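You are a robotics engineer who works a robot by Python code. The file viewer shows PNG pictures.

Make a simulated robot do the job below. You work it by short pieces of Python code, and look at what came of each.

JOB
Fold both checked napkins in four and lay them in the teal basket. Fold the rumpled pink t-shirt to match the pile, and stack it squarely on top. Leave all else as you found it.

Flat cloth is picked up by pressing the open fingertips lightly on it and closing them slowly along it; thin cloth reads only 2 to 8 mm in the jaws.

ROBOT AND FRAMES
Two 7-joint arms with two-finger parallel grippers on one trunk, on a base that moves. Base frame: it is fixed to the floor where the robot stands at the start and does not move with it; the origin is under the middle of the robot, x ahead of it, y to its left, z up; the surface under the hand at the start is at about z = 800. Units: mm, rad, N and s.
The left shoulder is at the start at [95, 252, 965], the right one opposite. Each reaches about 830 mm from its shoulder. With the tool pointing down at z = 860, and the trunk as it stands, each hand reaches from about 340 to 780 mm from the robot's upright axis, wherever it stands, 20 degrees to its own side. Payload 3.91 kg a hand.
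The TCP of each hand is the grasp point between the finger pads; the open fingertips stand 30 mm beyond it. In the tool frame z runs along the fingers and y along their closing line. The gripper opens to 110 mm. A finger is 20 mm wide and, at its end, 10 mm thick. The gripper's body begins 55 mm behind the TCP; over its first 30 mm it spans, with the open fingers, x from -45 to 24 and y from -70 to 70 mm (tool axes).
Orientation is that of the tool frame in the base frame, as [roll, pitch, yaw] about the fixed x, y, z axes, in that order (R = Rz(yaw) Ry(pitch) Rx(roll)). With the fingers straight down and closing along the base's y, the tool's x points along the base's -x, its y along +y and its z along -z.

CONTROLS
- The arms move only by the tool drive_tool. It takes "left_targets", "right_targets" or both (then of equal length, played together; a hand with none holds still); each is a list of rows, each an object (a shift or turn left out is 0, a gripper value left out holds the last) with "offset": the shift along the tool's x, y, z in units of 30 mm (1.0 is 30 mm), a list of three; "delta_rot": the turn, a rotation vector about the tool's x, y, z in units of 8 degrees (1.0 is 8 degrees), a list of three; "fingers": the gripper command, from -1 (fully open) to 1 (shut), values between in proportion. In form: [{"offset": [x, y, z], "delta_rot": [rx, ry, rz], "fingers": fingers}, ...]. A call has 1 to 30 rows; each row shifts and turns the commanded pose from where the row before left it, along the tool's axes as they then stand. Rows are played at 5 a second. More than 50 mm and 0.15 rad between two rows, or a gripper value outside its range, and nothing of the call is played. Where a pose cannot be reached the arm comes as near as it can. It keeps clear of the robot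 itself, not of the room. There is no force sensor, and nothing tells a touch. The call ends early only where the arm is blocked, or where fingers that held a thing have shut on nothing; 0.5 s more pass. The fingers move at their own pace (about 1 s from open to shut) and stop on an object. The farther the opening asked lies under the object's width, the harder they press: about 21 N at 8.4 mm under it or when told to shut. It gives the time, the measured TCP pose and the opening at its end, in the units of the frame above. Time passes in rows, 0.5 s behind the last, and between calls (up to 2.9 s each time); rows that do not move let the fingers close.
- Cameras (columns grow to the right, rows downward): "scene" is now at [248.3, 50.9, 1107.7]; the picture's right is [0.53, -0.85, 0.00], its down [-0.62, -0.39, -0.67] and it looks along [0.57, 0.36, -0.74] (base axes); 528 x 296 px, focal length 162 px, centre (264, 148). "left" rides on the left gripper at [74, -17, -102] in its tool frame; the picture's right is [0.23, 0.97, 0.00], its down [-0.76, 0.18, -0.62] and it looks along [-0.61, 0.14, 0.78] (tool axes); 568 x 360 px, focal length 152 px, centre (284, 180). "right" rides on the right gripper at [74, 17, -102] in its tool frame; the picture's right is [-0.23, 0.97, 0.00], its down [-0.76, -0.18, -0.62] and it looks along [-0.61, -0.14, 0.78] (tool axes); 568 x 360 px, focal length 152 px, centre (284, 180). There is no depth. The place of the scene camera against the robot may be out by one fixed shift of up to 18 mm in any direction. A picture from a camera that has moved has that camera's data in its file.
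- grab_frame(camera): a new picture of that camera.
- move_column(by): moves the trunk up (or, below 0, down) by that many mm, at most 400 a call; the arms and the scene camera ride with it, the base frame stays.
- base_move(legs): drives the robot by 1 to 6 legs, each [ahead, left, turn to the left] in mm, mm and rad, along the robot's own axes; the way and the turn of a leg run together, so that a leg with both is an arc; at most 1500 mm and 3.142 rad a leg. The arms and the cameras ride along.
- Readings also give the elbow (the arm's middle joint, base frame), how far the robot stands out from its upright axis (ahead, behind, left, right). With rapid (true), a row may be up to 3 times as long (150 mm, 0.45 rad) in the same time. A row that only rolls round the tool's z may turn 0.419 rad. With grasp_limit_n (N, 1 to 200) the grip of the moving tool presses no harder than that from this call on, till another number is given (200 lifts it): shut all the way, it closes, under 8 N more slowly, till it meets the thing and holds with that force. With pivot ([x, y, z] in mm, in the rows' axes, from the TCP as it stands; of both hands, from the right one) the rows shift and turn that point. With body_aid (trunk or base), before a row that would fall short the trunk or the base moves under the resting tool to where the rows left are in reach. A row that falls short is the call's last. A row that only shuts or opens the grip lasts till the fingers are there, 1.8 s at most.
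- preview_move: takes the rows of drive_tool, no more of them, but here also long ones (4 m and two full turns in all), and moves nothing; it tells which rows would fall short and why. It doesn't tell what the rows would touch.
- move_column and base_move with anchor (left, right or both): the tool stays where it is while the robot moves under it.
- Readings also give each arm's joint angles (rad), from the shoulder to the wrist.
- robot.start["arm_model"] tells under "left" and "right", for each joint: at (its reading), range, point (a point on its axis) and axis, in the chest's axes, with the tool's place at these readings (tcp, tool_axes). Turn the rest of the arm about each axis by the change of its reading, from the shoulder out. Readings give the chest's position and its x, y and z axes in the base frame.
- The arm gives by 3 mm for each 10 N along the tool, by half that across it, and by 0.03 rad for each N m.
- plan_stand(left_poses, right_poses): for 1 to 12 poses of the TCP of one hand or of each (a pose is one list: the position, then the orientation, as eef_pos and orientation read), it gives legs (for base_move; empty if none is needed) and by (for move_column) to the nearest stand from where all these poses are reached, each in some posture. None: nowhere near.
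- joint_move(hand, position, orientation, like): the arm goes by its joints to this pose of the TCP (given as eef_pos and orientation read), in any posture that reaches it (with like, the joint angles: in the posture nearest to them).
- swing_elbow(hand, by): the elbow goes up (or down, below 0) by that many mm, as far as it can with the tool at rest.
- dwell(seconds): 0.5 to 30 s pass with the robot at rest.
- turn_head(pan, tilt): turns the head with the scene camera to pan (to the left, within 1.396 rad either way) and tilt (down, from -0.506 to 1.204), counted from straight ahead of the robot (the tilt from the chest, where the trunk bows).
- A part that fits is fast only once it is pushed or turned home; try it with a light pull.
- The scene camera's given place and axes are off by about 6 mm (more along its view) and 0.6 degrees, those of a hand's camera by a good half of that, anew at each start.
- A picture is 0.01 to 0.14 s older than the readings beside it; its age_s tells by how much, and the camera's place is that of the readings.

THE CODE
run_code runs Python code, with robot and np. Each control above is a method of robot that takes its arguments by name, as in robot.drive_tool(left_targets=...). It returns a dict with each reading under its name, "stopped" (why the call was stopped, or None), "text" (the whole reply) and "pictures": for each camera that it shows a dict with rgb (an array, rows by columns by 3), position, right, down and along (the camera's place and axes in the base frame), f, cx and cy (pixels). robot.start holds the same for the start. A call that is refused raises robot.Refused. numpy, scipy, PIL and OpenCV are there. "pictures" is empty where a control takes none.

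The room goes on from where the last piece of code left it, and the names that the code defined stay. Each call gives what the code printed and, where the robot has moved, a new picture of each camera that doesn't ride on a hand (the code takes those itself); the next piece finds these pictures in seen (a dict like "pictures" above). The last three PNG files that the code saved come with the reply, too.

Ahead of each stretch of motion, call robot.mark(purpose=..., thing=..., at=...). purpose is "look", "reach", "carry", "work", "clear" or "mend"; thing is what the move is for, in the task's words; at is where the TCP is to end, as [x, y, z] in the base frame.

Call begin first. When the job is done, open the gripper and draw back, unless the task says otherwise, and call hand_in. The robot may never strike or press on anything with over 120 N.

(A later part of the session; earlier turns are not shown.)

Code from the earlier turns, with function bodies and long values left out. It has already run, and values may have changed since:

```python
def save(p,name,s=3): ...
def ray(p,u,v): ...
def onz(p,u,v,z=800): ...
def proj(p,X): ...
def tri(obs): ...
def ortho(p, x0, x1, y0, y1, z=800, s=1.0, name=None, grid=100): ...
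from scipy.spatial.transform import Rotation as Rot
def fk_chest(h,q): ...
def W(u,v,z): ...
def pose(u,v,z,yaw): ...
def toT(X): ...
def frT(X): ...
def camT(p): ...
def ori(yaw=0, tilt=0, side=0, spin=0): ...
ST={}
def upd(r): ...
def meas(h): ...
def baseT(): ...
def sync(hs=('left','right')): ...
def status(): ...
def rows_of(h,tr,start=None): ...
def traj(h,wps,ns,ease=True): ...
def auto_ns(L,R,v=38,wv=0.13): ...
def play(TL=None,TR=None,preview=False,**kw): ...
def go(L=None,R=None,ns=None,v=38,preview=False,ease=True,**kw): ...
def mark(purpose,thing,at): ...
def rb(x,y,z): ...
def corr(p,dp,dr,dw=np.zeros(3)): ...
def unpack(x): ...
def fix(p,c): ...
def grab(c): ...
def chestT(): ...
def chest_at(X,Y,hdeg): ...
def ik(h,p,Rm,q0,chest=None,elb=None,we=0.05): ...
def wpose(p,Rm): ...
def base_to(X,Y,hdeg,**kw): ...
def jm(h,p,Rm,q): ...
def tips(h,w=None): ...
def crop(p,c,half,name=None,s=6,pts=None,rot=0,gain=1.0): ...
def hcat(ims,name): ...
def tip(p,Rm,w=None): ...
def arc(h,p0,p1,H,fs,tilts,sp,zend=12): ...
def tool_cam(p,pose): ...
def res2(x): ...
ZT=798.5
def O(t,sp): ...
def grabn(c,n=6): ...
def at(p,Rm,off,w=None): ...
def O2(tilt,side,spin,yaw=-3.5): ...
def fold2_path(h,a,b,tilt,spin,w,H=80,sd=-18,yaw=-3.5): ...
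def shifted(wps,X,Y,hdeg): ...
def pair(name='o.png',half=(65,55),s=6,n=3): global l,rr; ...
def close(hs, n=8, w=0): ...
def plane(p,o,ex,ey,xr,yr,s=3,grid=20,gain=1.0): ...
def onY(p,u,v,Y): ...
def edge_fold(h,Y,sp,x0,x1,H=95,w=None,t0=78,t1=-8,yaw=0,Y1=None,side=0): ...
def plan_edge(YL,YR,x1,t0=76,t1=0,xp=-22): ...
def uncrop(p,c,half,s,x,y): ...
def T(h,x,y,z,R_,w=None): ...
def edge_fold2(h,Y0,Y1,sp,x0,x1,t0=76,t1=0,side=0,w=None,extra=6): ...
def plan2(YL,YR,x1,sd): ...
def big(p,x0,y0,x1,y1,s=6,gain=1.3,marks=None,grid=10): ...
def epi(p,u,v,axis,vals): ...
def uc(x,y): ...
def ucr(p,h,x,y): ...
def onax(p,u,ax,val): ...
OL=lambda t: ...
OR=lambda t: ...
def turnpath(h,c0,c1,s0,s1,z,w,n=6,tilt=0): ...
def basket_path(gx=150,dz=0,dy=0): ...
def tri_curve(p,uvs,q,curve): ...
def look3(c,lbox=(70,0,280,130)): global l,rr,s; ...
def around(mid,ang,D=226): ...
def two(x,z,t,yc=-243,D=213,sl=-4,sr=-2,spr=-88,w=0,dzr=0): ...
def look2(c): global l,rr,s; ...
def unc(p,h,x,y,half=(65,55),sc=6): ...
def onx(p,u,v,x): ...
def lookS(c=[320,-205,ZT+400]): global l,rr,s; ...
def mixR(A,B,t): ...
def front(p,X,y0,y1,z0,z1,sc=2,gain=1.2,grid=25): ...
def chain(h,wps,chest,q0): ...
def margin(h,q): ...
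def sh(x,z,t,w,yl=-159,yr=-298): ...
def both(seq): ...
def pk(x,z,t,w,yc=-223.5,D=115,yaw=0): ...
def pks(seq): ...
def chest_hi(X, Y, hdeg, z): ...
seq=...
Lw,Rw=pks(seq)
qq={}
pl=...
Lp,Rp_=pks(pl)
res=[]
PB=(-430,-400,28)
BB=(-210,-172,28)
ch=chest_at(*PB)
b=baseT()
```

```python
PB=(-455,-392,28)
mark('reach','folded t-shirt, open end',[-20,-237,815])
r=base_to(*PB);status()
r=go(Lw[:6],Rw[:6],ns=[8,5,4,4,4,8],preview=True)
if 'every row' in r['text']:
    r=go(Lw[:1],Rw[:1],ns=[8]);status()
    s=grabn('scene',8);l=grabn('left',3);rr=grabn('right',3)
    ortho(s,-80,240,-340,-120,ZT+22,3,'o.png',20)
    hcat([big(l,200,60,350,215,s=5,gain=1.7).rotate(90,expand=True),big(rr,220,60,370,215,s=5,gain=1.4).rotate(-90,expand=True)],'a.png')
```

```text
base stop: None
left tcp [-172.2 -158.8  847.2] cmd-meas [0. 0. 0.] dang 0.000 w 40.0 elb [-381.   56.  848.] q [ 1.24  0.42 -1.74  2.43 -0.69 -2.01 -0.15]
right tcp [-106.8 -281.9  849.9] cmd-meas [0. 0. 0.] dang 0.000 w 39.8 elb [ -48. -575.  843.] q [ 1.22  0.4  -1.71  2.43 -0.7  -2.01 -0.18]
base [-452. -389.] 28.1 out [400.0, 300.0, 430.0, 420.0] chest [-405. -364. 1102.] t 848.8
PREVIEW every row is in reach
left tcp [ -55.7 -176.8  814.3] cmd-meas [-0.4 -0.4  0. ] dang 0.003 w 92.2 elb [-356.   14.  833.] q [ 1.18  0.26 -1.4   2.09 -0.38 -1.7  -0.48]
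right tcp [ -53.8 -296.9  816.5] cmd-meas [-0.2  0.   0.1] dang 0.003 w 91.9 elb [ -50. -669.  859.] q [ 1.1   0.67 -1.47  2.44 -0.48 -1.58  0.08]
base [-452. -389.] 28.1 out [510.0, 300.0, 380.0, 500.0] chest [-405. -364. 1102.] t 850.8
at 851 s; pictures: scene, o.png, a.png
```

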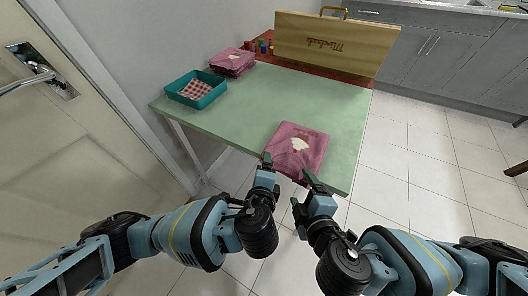

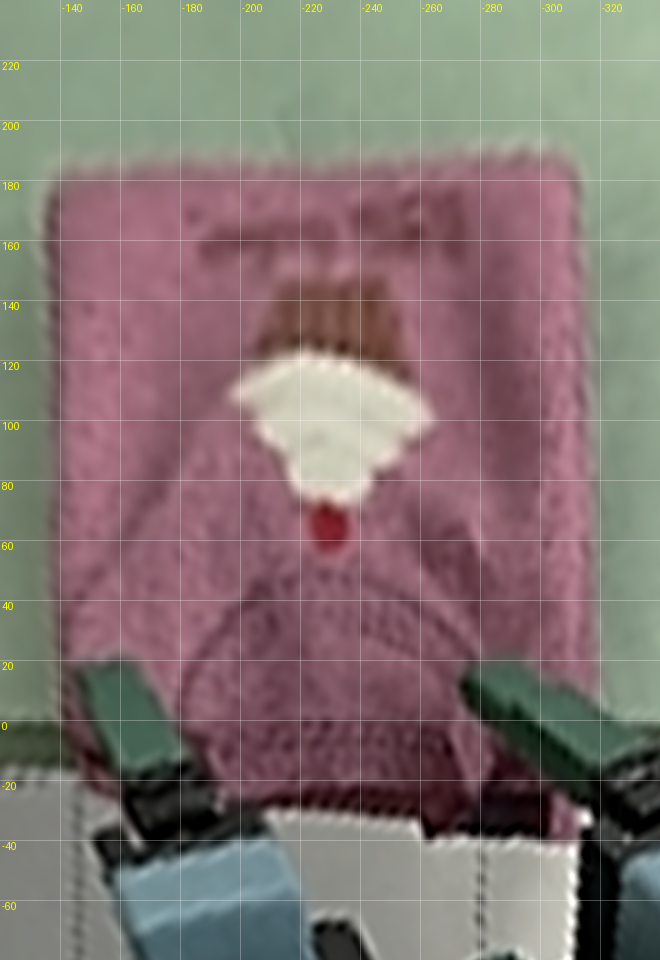

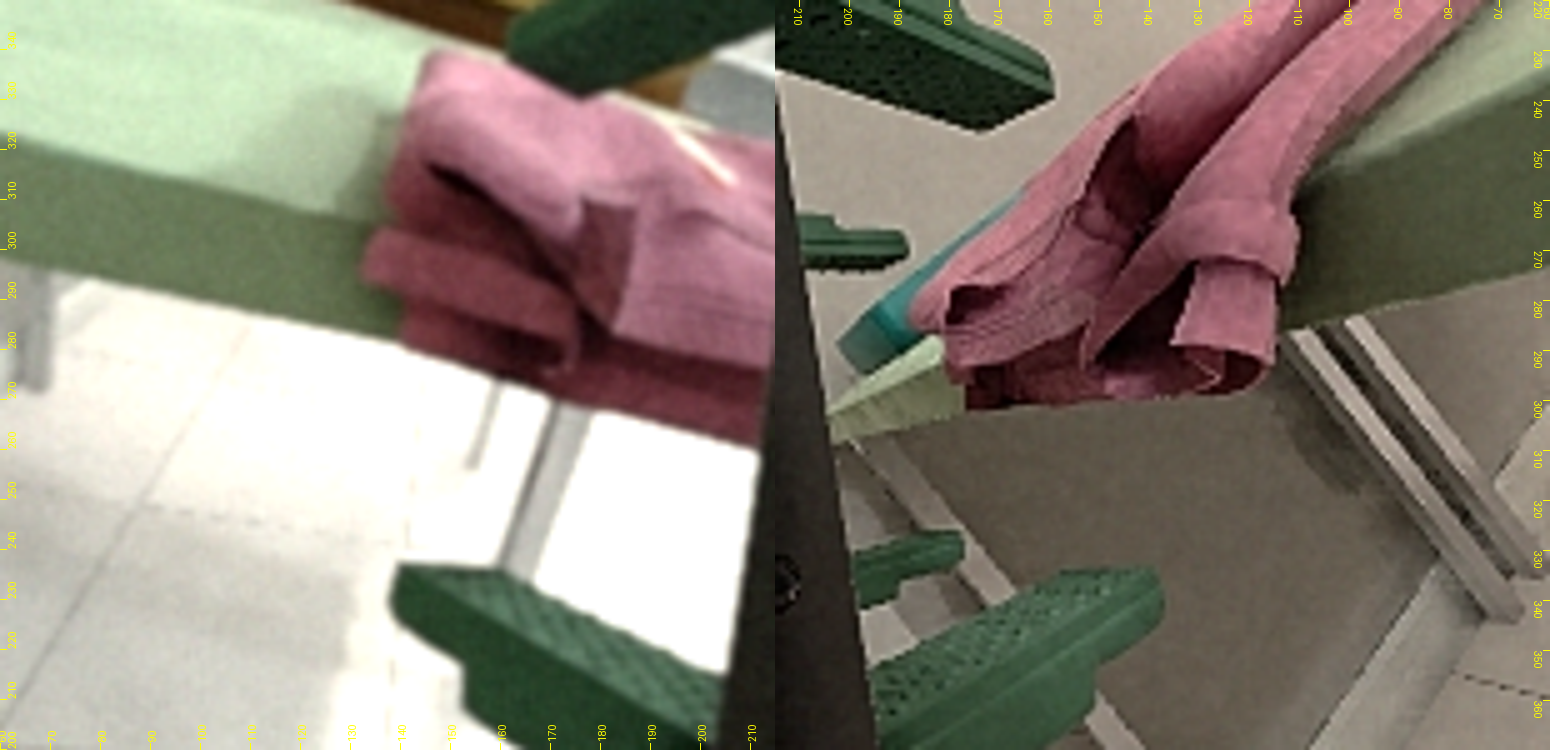

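```python
YC,DD=-222,118
seq=[(21,3,60,92,YC,DD),(23,-21,60,70,YC,DD),(7,-21,60,70,YC,DD),(6,2,72,84,YC,DD)]
Lw,Rw=pks(seq)
r=go(Lw,Rw,ns=[5,5,4,5]);status()
s=grabn('scene',8);l=grabn('left',3);rr=grabn('right',3)
ortho(s,-80,240,-340,-120,ZT+22,3,'o.png',20)
hcat([big(l,200,60,350,215,s=5,gain=1.7).rotate(90,expand=True),big(rr,220,60,370,215,s=5,gain=1.4).rotate(-90,expand=True)],'a.png')
```

```text
left tcp [ -20.8 -174.   808.1] cmd-meas [ 0.4 -0.2 -0.1] dang 0.004 w 83.8 elb [-358.   11.  832.] q [ 1.18  0.26 -1.43  1.95 -0.58 -1.51 -0.33]
right tcp [ -18.4 -297.6  810.7] cmd-meas [0.2 0.7 0.1] dang 0.006 w 84.2 elb [ -45. -680.  868.] q [ 1.11  0.72 -1.51  2.33 -0.68 -1.48  0.09]
base [-452. -389.] 28.1 out [530.0, 300.0, 370.0, 510.0] chest [-405. -364. 1102.] t 854.9
at 855 s; pictures: scene, o.png, a.png
```

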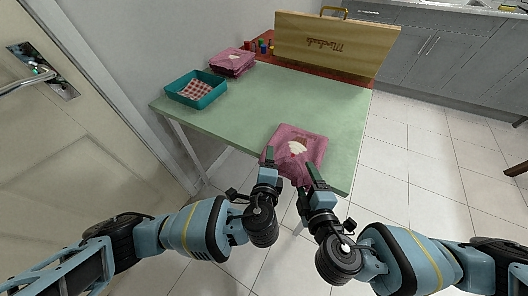

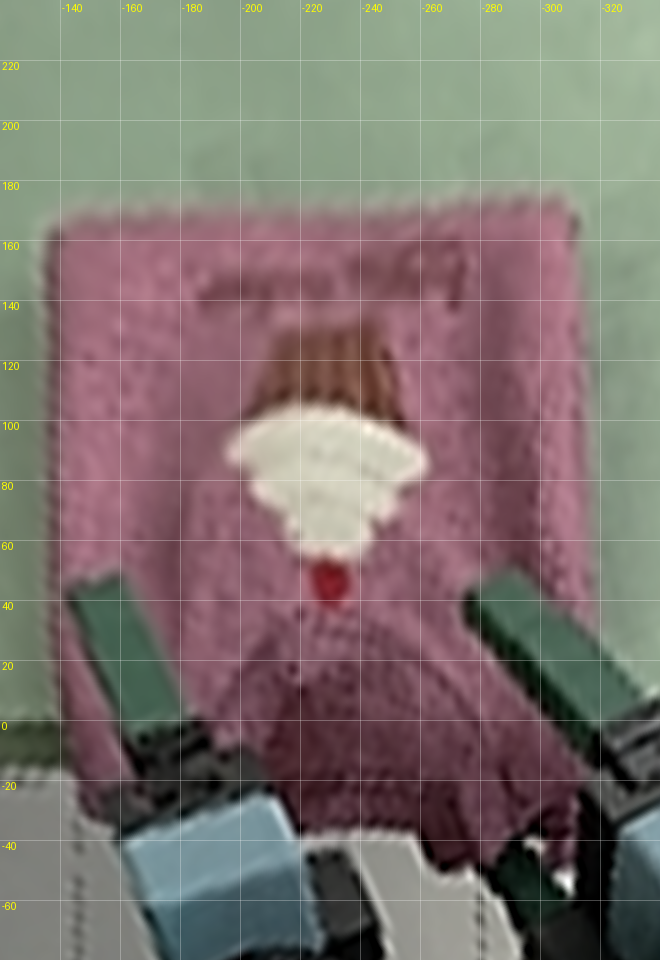

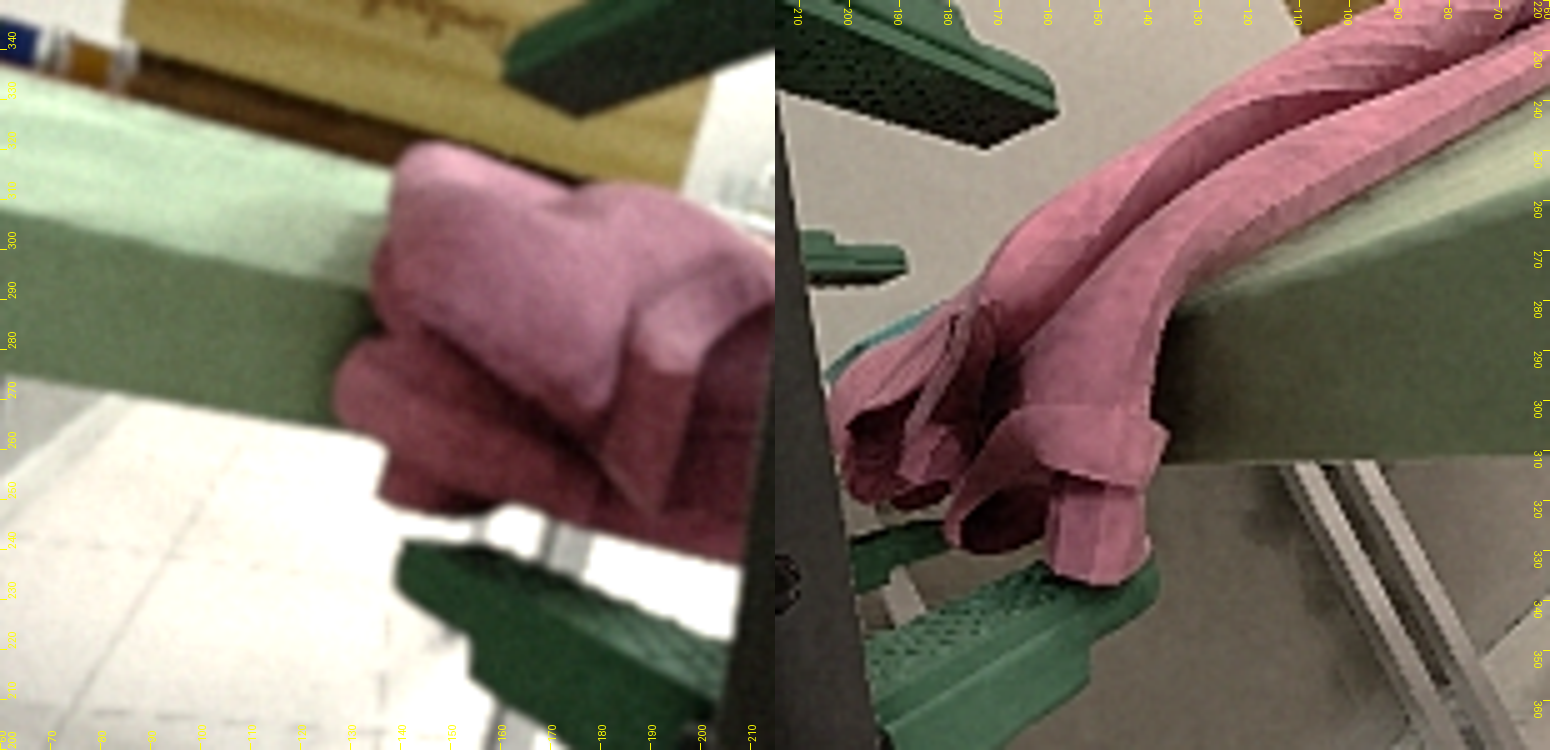

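```python
for n,(u,v) in {'innerhem_out':(335,147),'innerhem_in':(332,159),'outerhem':(310,142),'flapedge':(328,179),'bend':(272,137),'shoulderR':(277,172),'ear':(316,188),'rimtop':(268,125),'rimbot':(312,120)}.items():
    print(n,[(X-[0,0,ZT]).round().tolist() for X,_ in epi(rr,u,v,1,[-317,-305,-285,-260])])
print()
for n,(u,v) in {'hemL':(249,137),'hemL2':(247,155),'outerhem':(268,128),'ear':(247,190),'shoulder':(268,180),'corner':(285,143)}.items():
    print(n,[(X-[0,0,ZT]).round().tolist() for X,_ in epi(l,u,v,1,[-140,-150,-165,-185])])
```

```text
innerhem_out [[-24.0, -317.0, -26.0], [-19.0, -305.0, -30.0], [-10.0, -285.0, -38.0], [1.0, -260.0, -48.0]]
innerhem_in [[-31.0, -317.0, -19.0], [-27.0, -305.0, -23.0], [-20.0, -285.0, -30.0], [-11.0, -260.0, -38.0]]
outerhem [[-11.0, -317.0, -12.0], [-4.0, -305.0, -16.0], [7.0, -285.0, -21.0], [21.0, -260.0, -28.0]]
flapedge [[-43.0, -317.0, -9.0], [-40.0, -305.0, -12.0], [-35.0, -285.0, -17.0], [-29.0, -260.0, -23.0]]
bend [[9.0, -317.0, 11.0], [18.0, -305.0, 11.0], [33.0, -285.0, 10.0], [52.0, -260.0, 9.0]]
shoulderR [[-21.0, -317.0, 20.0], [-15.0, -305.0, 20.0], [-6.0, -285.0, 21.0], [6.0, -260.0, 23.0]]
ear [[-45.0, -317.0, 1.0], [-42.0, -305.0, -1.0], [-37.0, -285.0, -4.0], [-31.0, -260.0, -7.0]]
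rimtop [[21.0, -317.0, 9.0], [32.0, -305.0, 9.0], [50.0, -285.0, 8.0], [72.0, -260.0, 6.0]]
rimbot [[6.0, -317.0, -23.0], [14.0, -305.0, -28.0], [29.0, -285.0, -35.0], [47.0, -260.0, -45.0]]

hemL [[-200.0, -140.0, 58.0], [-23.0, -150.0, -28.0], [244.0, -165.0, -157.0], [599.0, -185.0, -328.0]]
hemL2 [[-159.0, -140.0, 37.0], [-104.0, -150.0, 11.0], [-21.0, -165.0, -29.0], [90.0, -185.0, -82.0]]
outerhem [[-16.0, -140.0, -16.0], [-381.0, -150.0, 115.0], [-928.0, -165.0, 311.0], [-1657.0, -185.0, 573.0]]
ear [[-148.0, -140.0, 32.0], [-125.0, -150.0, 22.0], [-91.0, -165.0, 7.0], [-45.0, -185.0, -13.0]]
shoulder [[-151.0, -140.0, 32.0], [-119.0, -150.0, 22.0], [-72.0, -165.0, 9.0], [-10.0, -185.0, -10.0]]
corner [[-221.0, -140.0, 47.0], [17.0, -150.0, -7.0], [372.0, -165.0, -88.0], [847.0, -185.0, -195.0]]
at 855 s; pictures: none, as the robot has not moved
```

```python
seq=[(6,12,74,70,YC,DD),(6,7,74,30,YC,DD),(5.5,5,74,0,YC,DD),(5.3,5.3,74,0,YC,DD)]
Lw,Rw=pks(seq)
r=go(Lw,Rw,ns=[4,5,5,3],ease=False);status()
s=grabn('scene',8);l=grabn('left',3);rr=grabn('right',3)
ortho(s,-80,240,-340,-120,ZT+15,3,'o.png',20)
hcat([big(l,200,60,350,215,s=5,gain=1.7).rotate(90,expand=True),big(rr,220,60,370,215,s=5,gain=1.4).rotate(-90,expand=True)],'a.png')
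```

```text
left tcp [ -22.1 -173.8  810.1] cmd-meas [ 0.7 -0.4  0.3] dang 0.003 w 11.2 elb [-359.   14.  833.] q [ 1.18  0.27 -1.45  1.95 -0.61 -1.5  -0.29]
right tcp [ -18.5 -297.2  813.4] cmd-meas [-0.6  0.3 -0.2] dang 0.007 w 9.8 elb [ -48. -680.  866.] q [ 1.11  0.72 -1.52  2.32 -0.72 -1.48  0.08]
base [-452. -389.] 28.1 out [520.0, 300.0, 370.0, 510.0] chest [-405. -364. 1102.] t 858.9
at 859 s; pictures: scene, o.png, a.png
```

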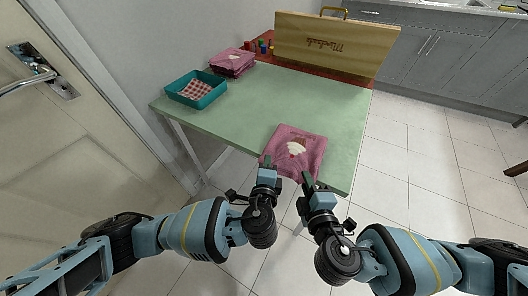

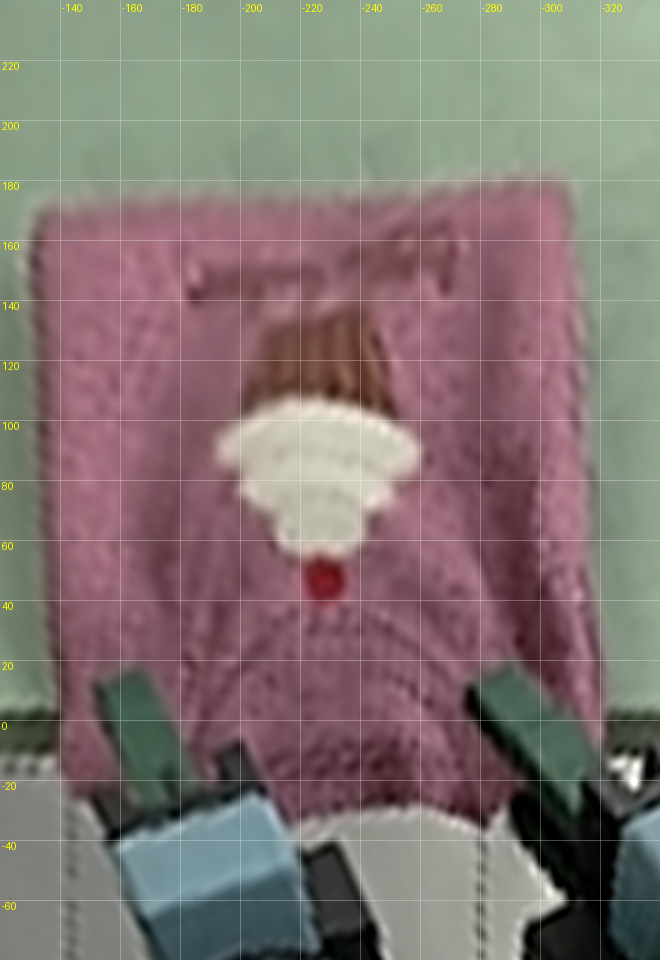

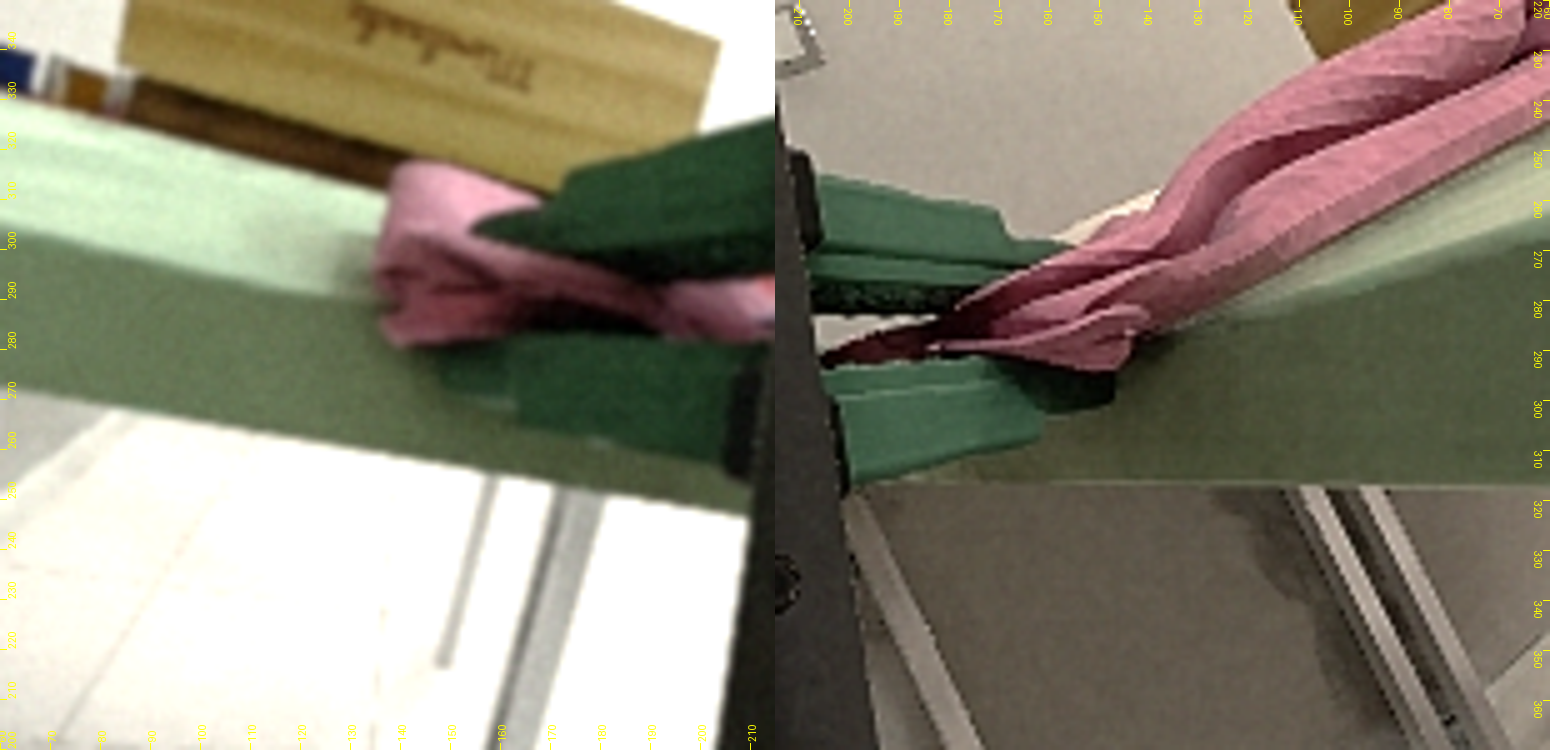

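```python
seq=[(16,55,66,0,YC,DD),(62,125,56,0,YC,DD),(112,200,50,0,YC+10,DD),(165,262,48,0,-120,DD),(205,275,48,0,10,DD)]
Lw,Rw=pks(seq);ns=[5,5,5,6,7]
r=go(Lw,Rw,ns=ns,preview=True)
if 'every row' in r['text']:
    mark('carry','folded t-shirt, onto the pile',[385,283,890])
    r=go(Lw,Rw,ns=ns);status()
    s=grabn('scene',6);l=grabn('left',3);rr=grabn('right',3)
    crop(s,[250,10,ZT+170],(80,70),'s.png',s=6,gain=1.2);save(l,'l.png',2);save(rr,'r.png',2)
```

```text
PREVIEW every row is in reach
left tcp [ 183.4   58.2 1090.4] cmd-meas [ 0.9 -0.4  0.6] dang 0.006 w 10.6 elb [-214.   22. 1057.] q [ 1.93  0.06 -0.74  1.04  0.36 -1.4  -1.3 ]
right tcp [ 185.2  -64.1 1093.1] cmd-meas [ 0.9 -0.8 -0.2] dang 0.003 w 9.6 elb [  32. -440. 1066.] q [ 1.97  0.14 -1.    1.31  0.59 -1.36 -0.37]
base [-452. -389.] 28.1 out [810.0, 300.0, 330.0, 350.0] chest [-405. -364. 1102.] t 865.6
at 866 s; pictures: scene, s.png, l.png, r.png
```

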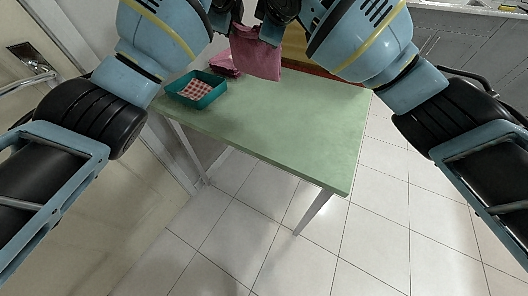

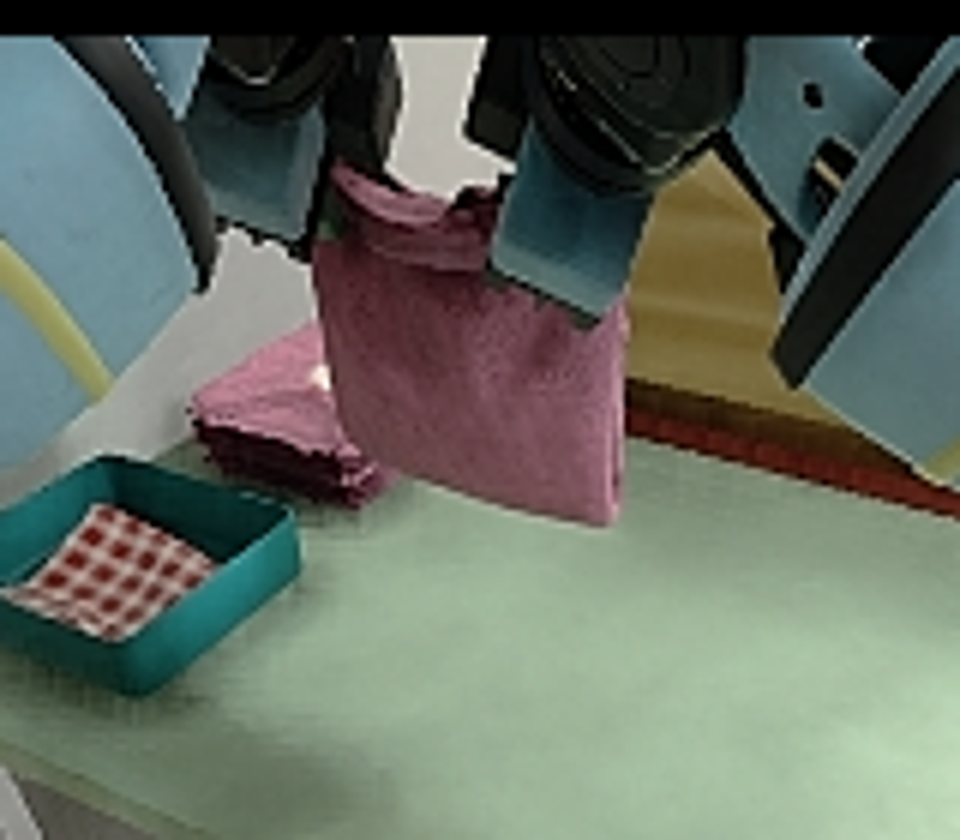

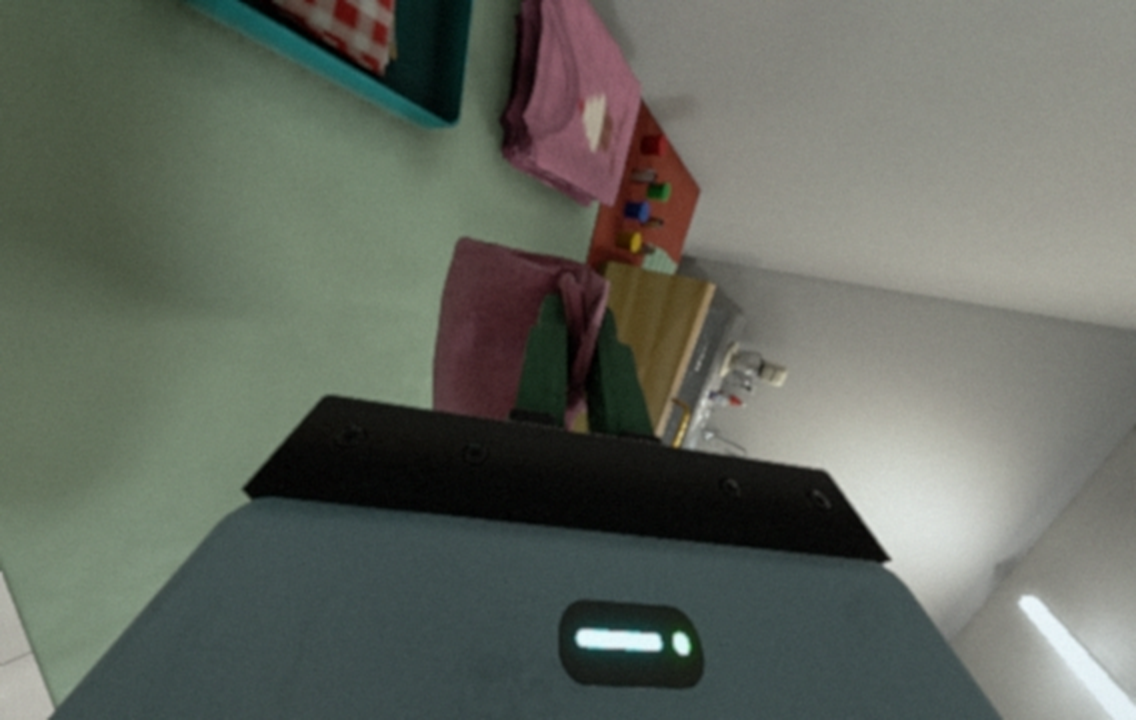

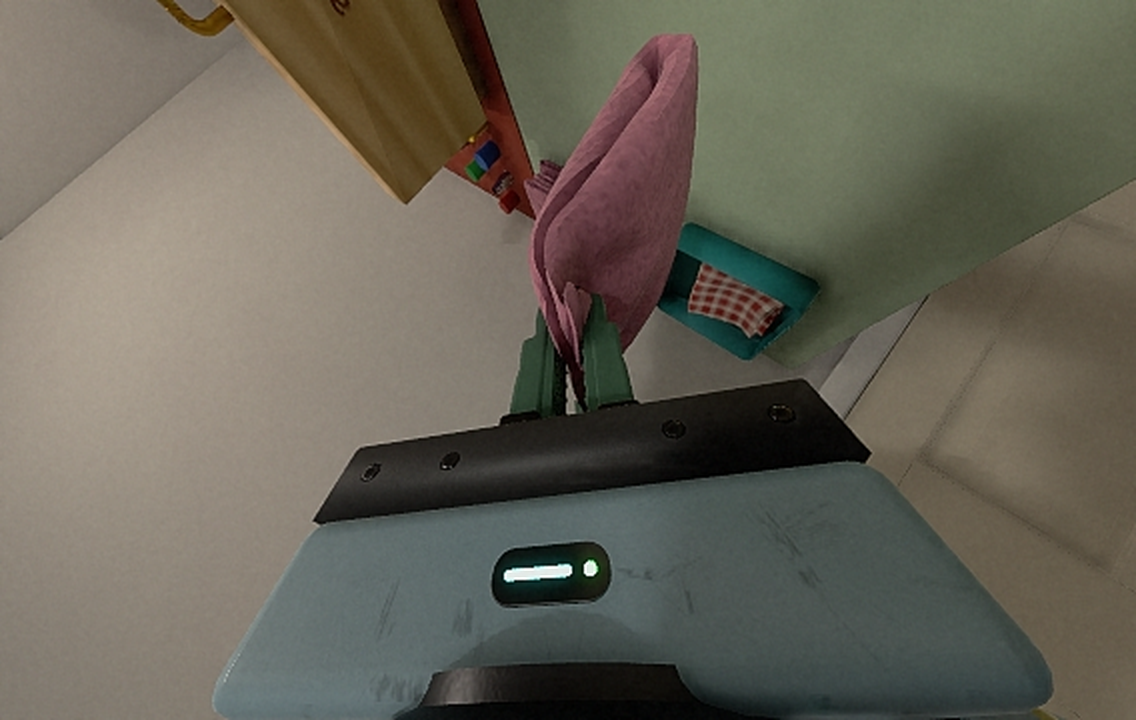

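```python
u=proj(s,[250,10,ZT+170])[0];x0=int(u[0]-80);y0=int(u[1]-70);print(x0,y0)
for n,obs in {'R':[(s,x0+612/6,y0+524/6),(rr,339,17)],'L':[(s,x0+350/6,y0+445/6),(l,231,119)]}.items():
    X,e=tri(obs);print(n,(X-[0,0,ZT]).round(1),e)
hcat([ortho(l,300,620,160,420,ZT+55,3,None,20)],'o.png');
```

```text
177 -6
R [253.7 -75.9 124.3] [array([-0.1, -0.1]), array([ 0.1, -0.6])]
L [228.6  95.5 141.1] [array([-0.3,  0.2]), array([0.7, 0.7])]
at 866 s; pictures: o.png
```

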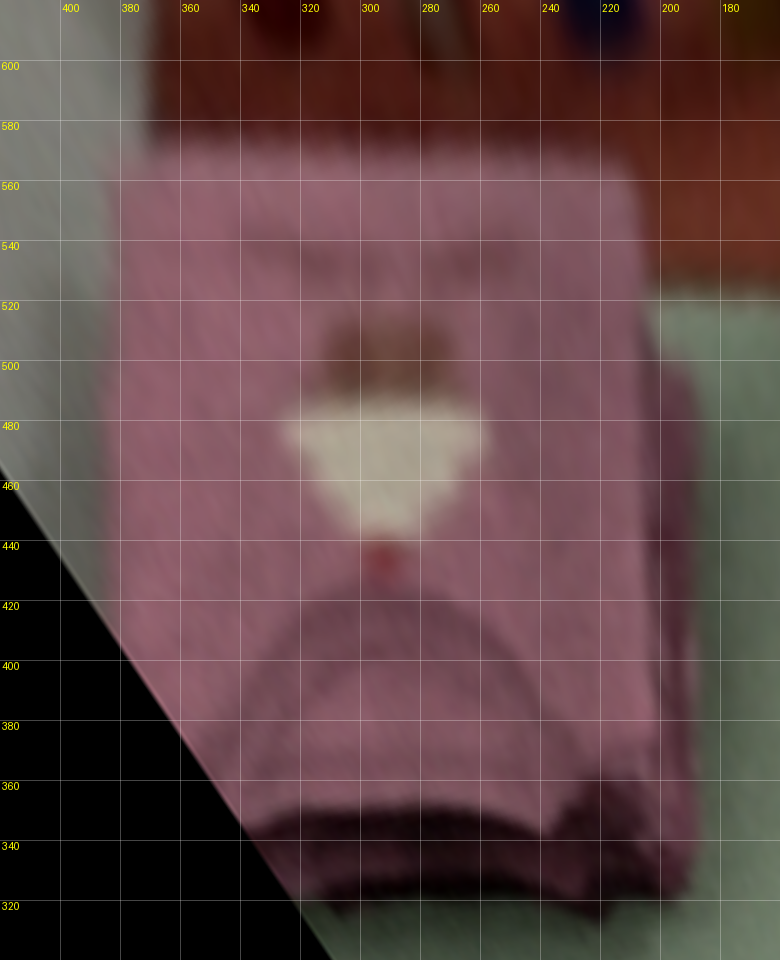

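```python
r=base_to(*BB);status()
s=grabn('scene',6);l=grabn('left',4);rr=grabn('right',3)
save(l,'l.png',2);save(rr,'r.png',2);ortho(l,300,620,160,420,ZT+55,3,'o.png',20);
```

```text
base stop: None
left tcp [ 427.8  279.3 1089.9] cmd-meas [0. 0. 0.] dang 0.000 w 10.6 elb [  29.  242. 1057.] q [ 1.93  0.06 -0.74  1.04  0.36 -1.4  -1.3 ]
right tcp [ 430.   156.5 1092.8] cmd-meas [0. 0. 0.] dang 0.000 w 9.6 elb [ 277. -220. 1066.] q [ 1.97  0.14 -1.    1.31  0.59 -1.36 -0.37]
base [-208. -170.] 28.3 out [810.0, 300.0, 330.0, 350.0] chest [-159. -145. 1102.] t 868.6
at 869 s; pictures: scene, l.png, r.png, o.png
```

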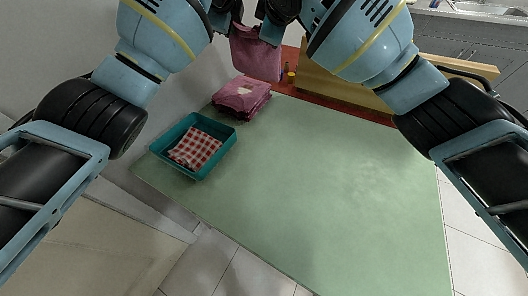

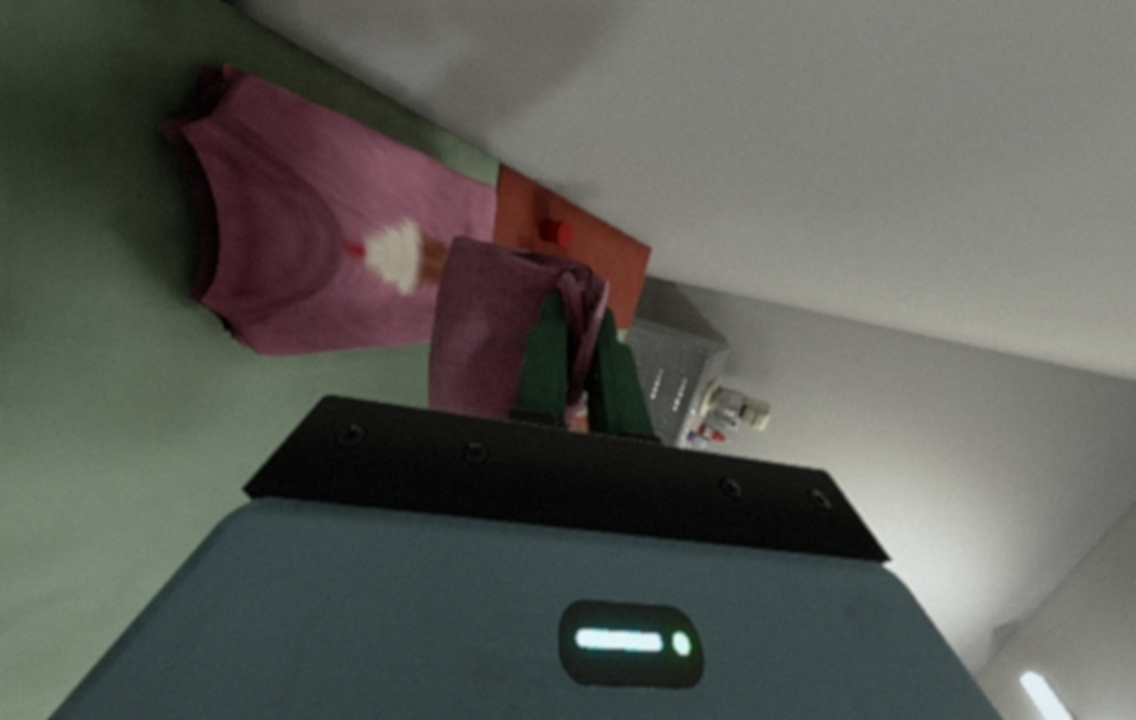

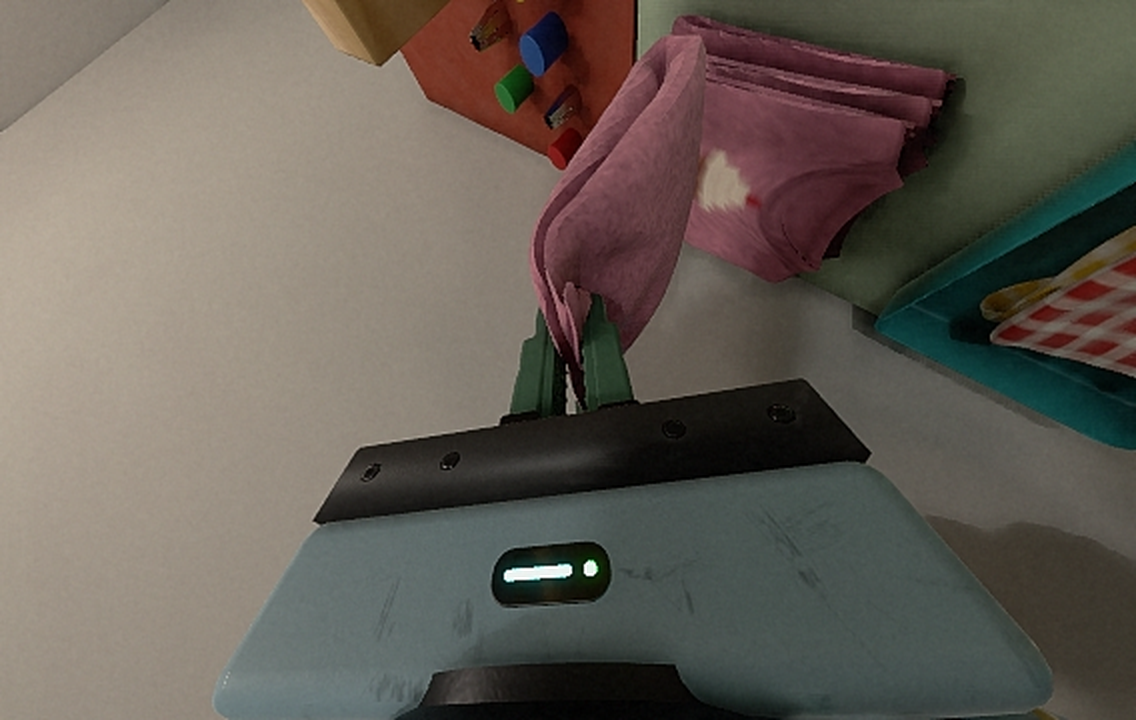

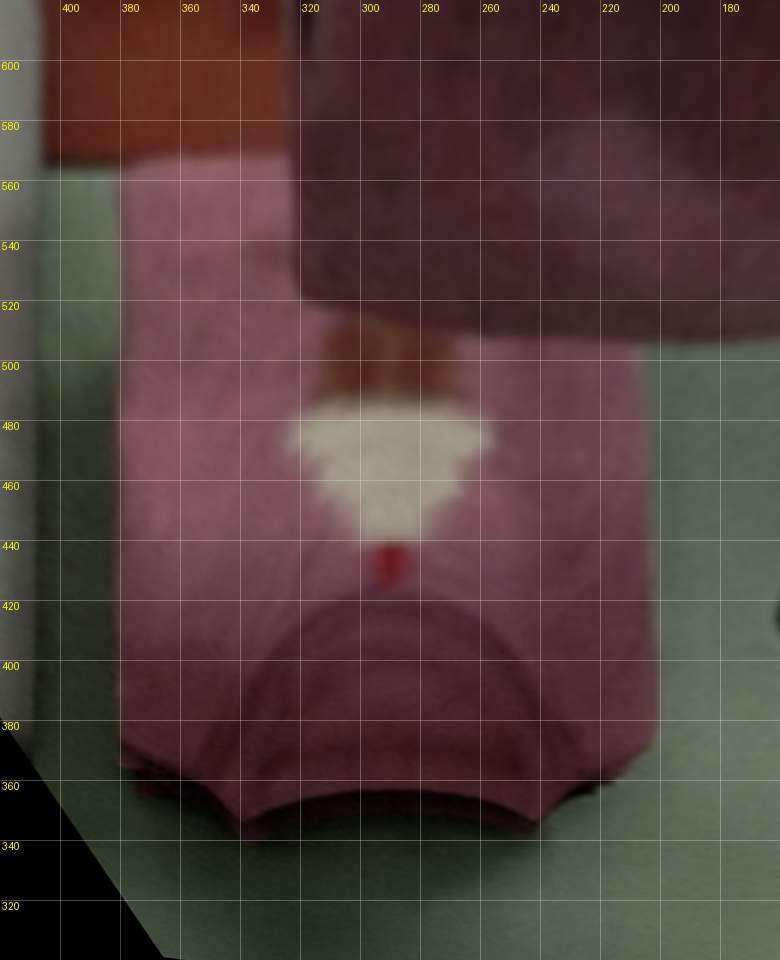

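```python
seq=[(478,255,56,0,280,DD,0),(490,222,60,0,293.5,DD,-1)]
Lw,Rw=pks(seq);ns=[5,4]
L2,R2=pks([(487,198,60,0,294,DD,-1),(450,170,57,0,295,DD,-1.5),(417,125,52,0,297,DD,-2),(401,76,47,0,299,DD,-2.4),(365,108,47,24,288,DD,-2.4)])
r=go(Lw+L2,Rw+R2,ns=ns+[3,4,4,4,4],preview=True)
if 'every row' in r['text']:
    r=go(Lw,Rw,ns=ns);status()
    s=grabn('scene',6);l=grabn('left',4);rr=grabn('right',3)
    save(l,'l.png',2);save(rr,'r.png',2);big(s,190,20,320,130,s=8,gain=1.3).save('s.png')
```

```text
PREVIEW every row is in reach
left tcp [ 465.8  342.3 1033.5] cmd-meas [ 0.9 -0.6 -0.2] dang 0.004 w 10.6 elb [  19.  250. 1026.] q [ 1.83  0.09 -0.71  0.86  0.32 -0.95 -1.32]
right tcp [ 466.7  218.8 1035.4] cmd-meas [-0.1  0.2  0.2] dang 0.001 w 9.6 elb [ 248. -171. 1048.] q [ 1.93 -0.03 -1.13  0.97  0.32 -1.04 -0.35]
base [-207. -169.] 28.3 out [870.0, 300.0, 340.0, 320.0] chest [-160. -145. 1102.] t 871.1
at 872 s; pictures: scene, l.png, r.png, s.png
```

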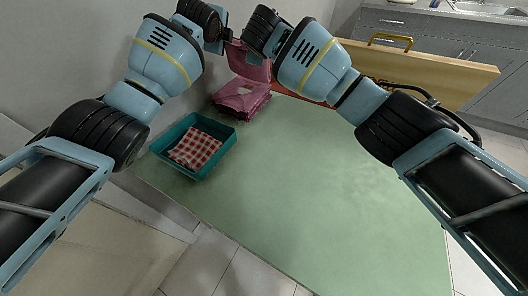

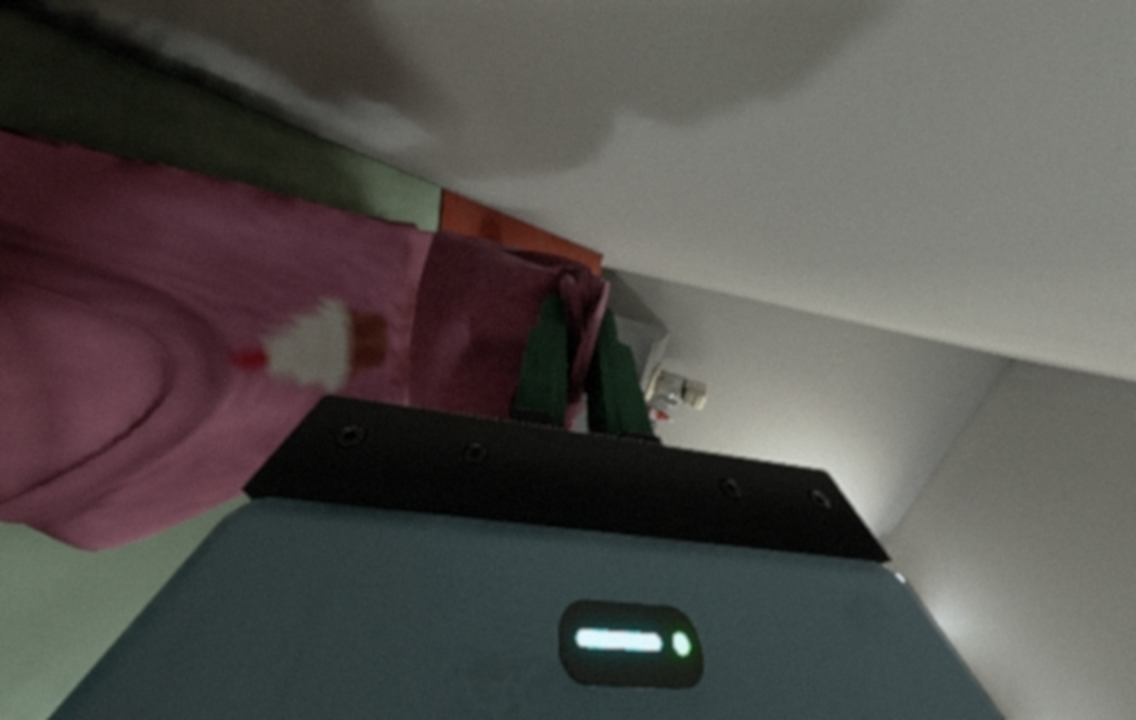

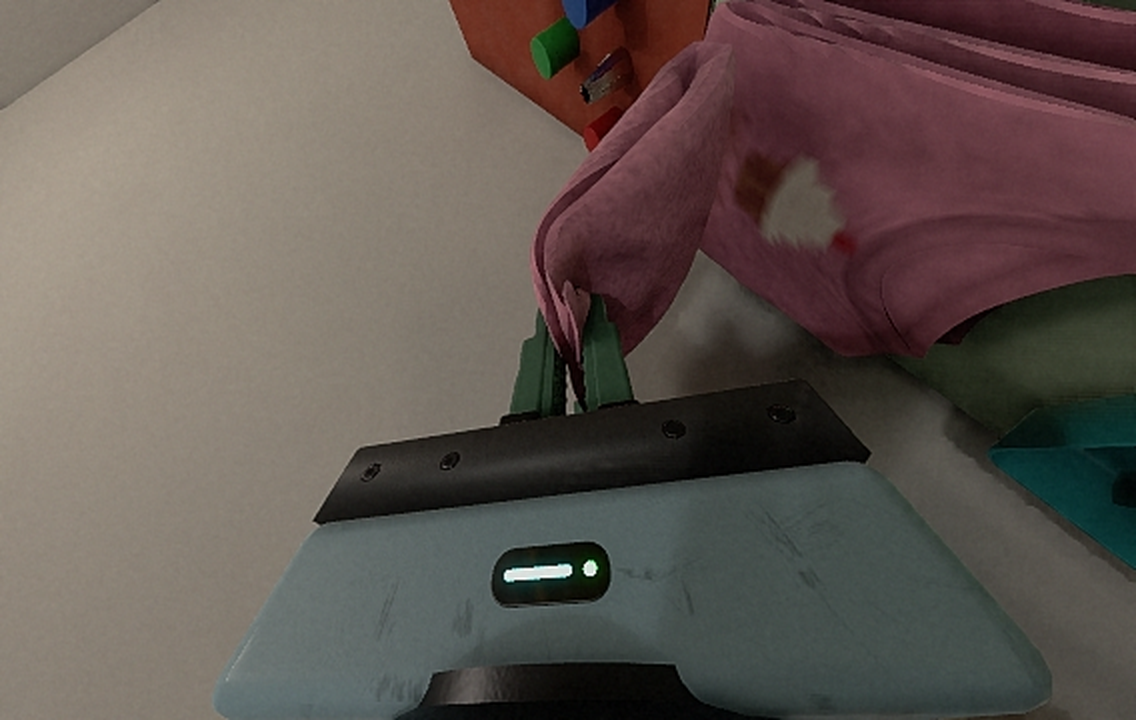

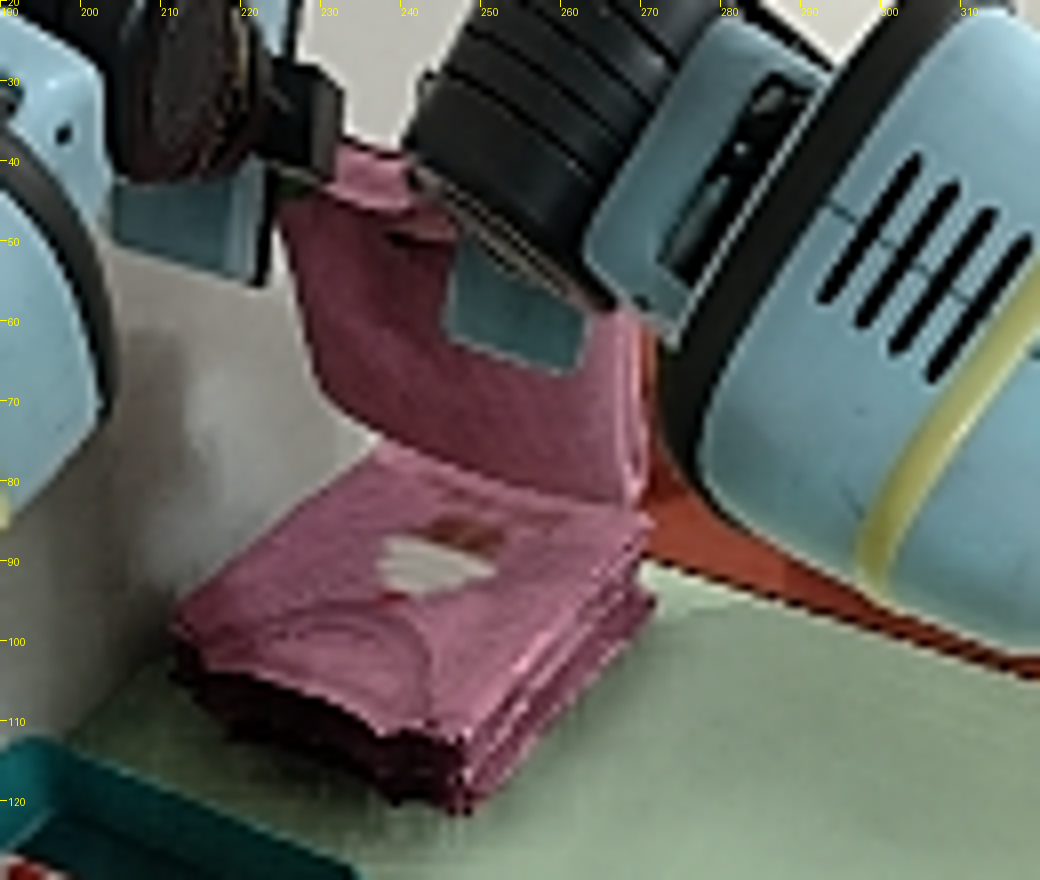

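```python
for n,obs in {'R':[(s,268.5,83),(rr,357,21)],'L':[(s,230,69),(l,218,116)],'pileFR':[(s,271,85),(rr,360,1)],'pileNR':[(s,248,112),(l,45,274)],'cherry':[(s,239,94.5),(rr,421,121),(l,124,179)]}.items():
    X,e=tri(obs);print(n,(X-[0,0,ZT]).round(1),e)
print([(X-[0,0,ZT]).round().tolist() for X,_ in epi(l,218,116,2,[ZT+70,ZT+80,ZT+90])])
print([(X-[0,0,ZT]).round().tolist() for X,_ in epi(l,206,170,2,[ZT+70,ZT+80,ZT+90])])
print([(X-[0,0,ZT]).round().tolist() for X,_ in epi(l,208,113,2,[ZT+50,ZT+55])])
```

```text
R [558.9 216.4  67. ] [array([0.2, 0.1]), array([-0.3,  1. ])]
L [511.6 376.6 106.1] [array([-0.4,  0.6]), array([2.1, 1.3])]
pileFR [569.8 208.5  54.3] [array([0.3, 0.2]), array([-0.4,  2.3])]
pileNR [370.  203.   52.3] [array([-0.1,  0.1]), array([1., 0.])]
cherry [436.  288.   57.4] [array([-0.6,  0.5]), array([3.2, 0.9]), array([7.7, 0.5])]
[[540.0, 378.0, 70.0], [531.0, 378.0, 80.0], [523.0, 378.0, 90.0]]
[[524.0, 292.0, 70.0], [516.0, 296.0, 80.0], [508.0, 300.0, 90.0]]
[[538.0, 380.0, 50.0], [534.0, 380.0, 55.0]]
at 872 s; pictures: none, as the robot has not moved
```

```python
L2,R2=pks([(491,206,60,0,293.5,DD,-1),(447,177,57,0,295,DD,-1.5),(416,133,52,0,297,DD,-2),(403,92,48,0,298,DD,-2.2)])
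r=go(L2,R2,ns=[3,5,5,4]);status()
s=grabn('scene',6);l=grabn('left',4);rr=grabn('right',3)
save(l,'l.png',2);save(rr,'r.png',2);big(s,190,40,300,130,s=9,gain=1.3).save('s.png')
```

```text
left tcp [384.3 346.4 908.5] cmd-meas [-0.1  0.1 -0.5] dang 0.003 w 10.6 elb [-46. 289. 941.] q [ 1.55  0.29 -0.75  1.25  0.35 -1.14 -1.32]
right tcp [380.6 223.5 910.5] cmd-meas [ 0.7  0.4 -0.6] dang 0.005 w 9.6 elb [ 229. -177.  974.] q [ 1.7  -0.04 -1.18  1.17  0.25 -1.17 -0.13]
base [-207. -169.] 28.3 out [800.0, 300.0, 410.0, 310.0] chest [-159. -145. 1102.] t 876.4
at 877 s; pictures: scene, l.png, r.png, s.png
```

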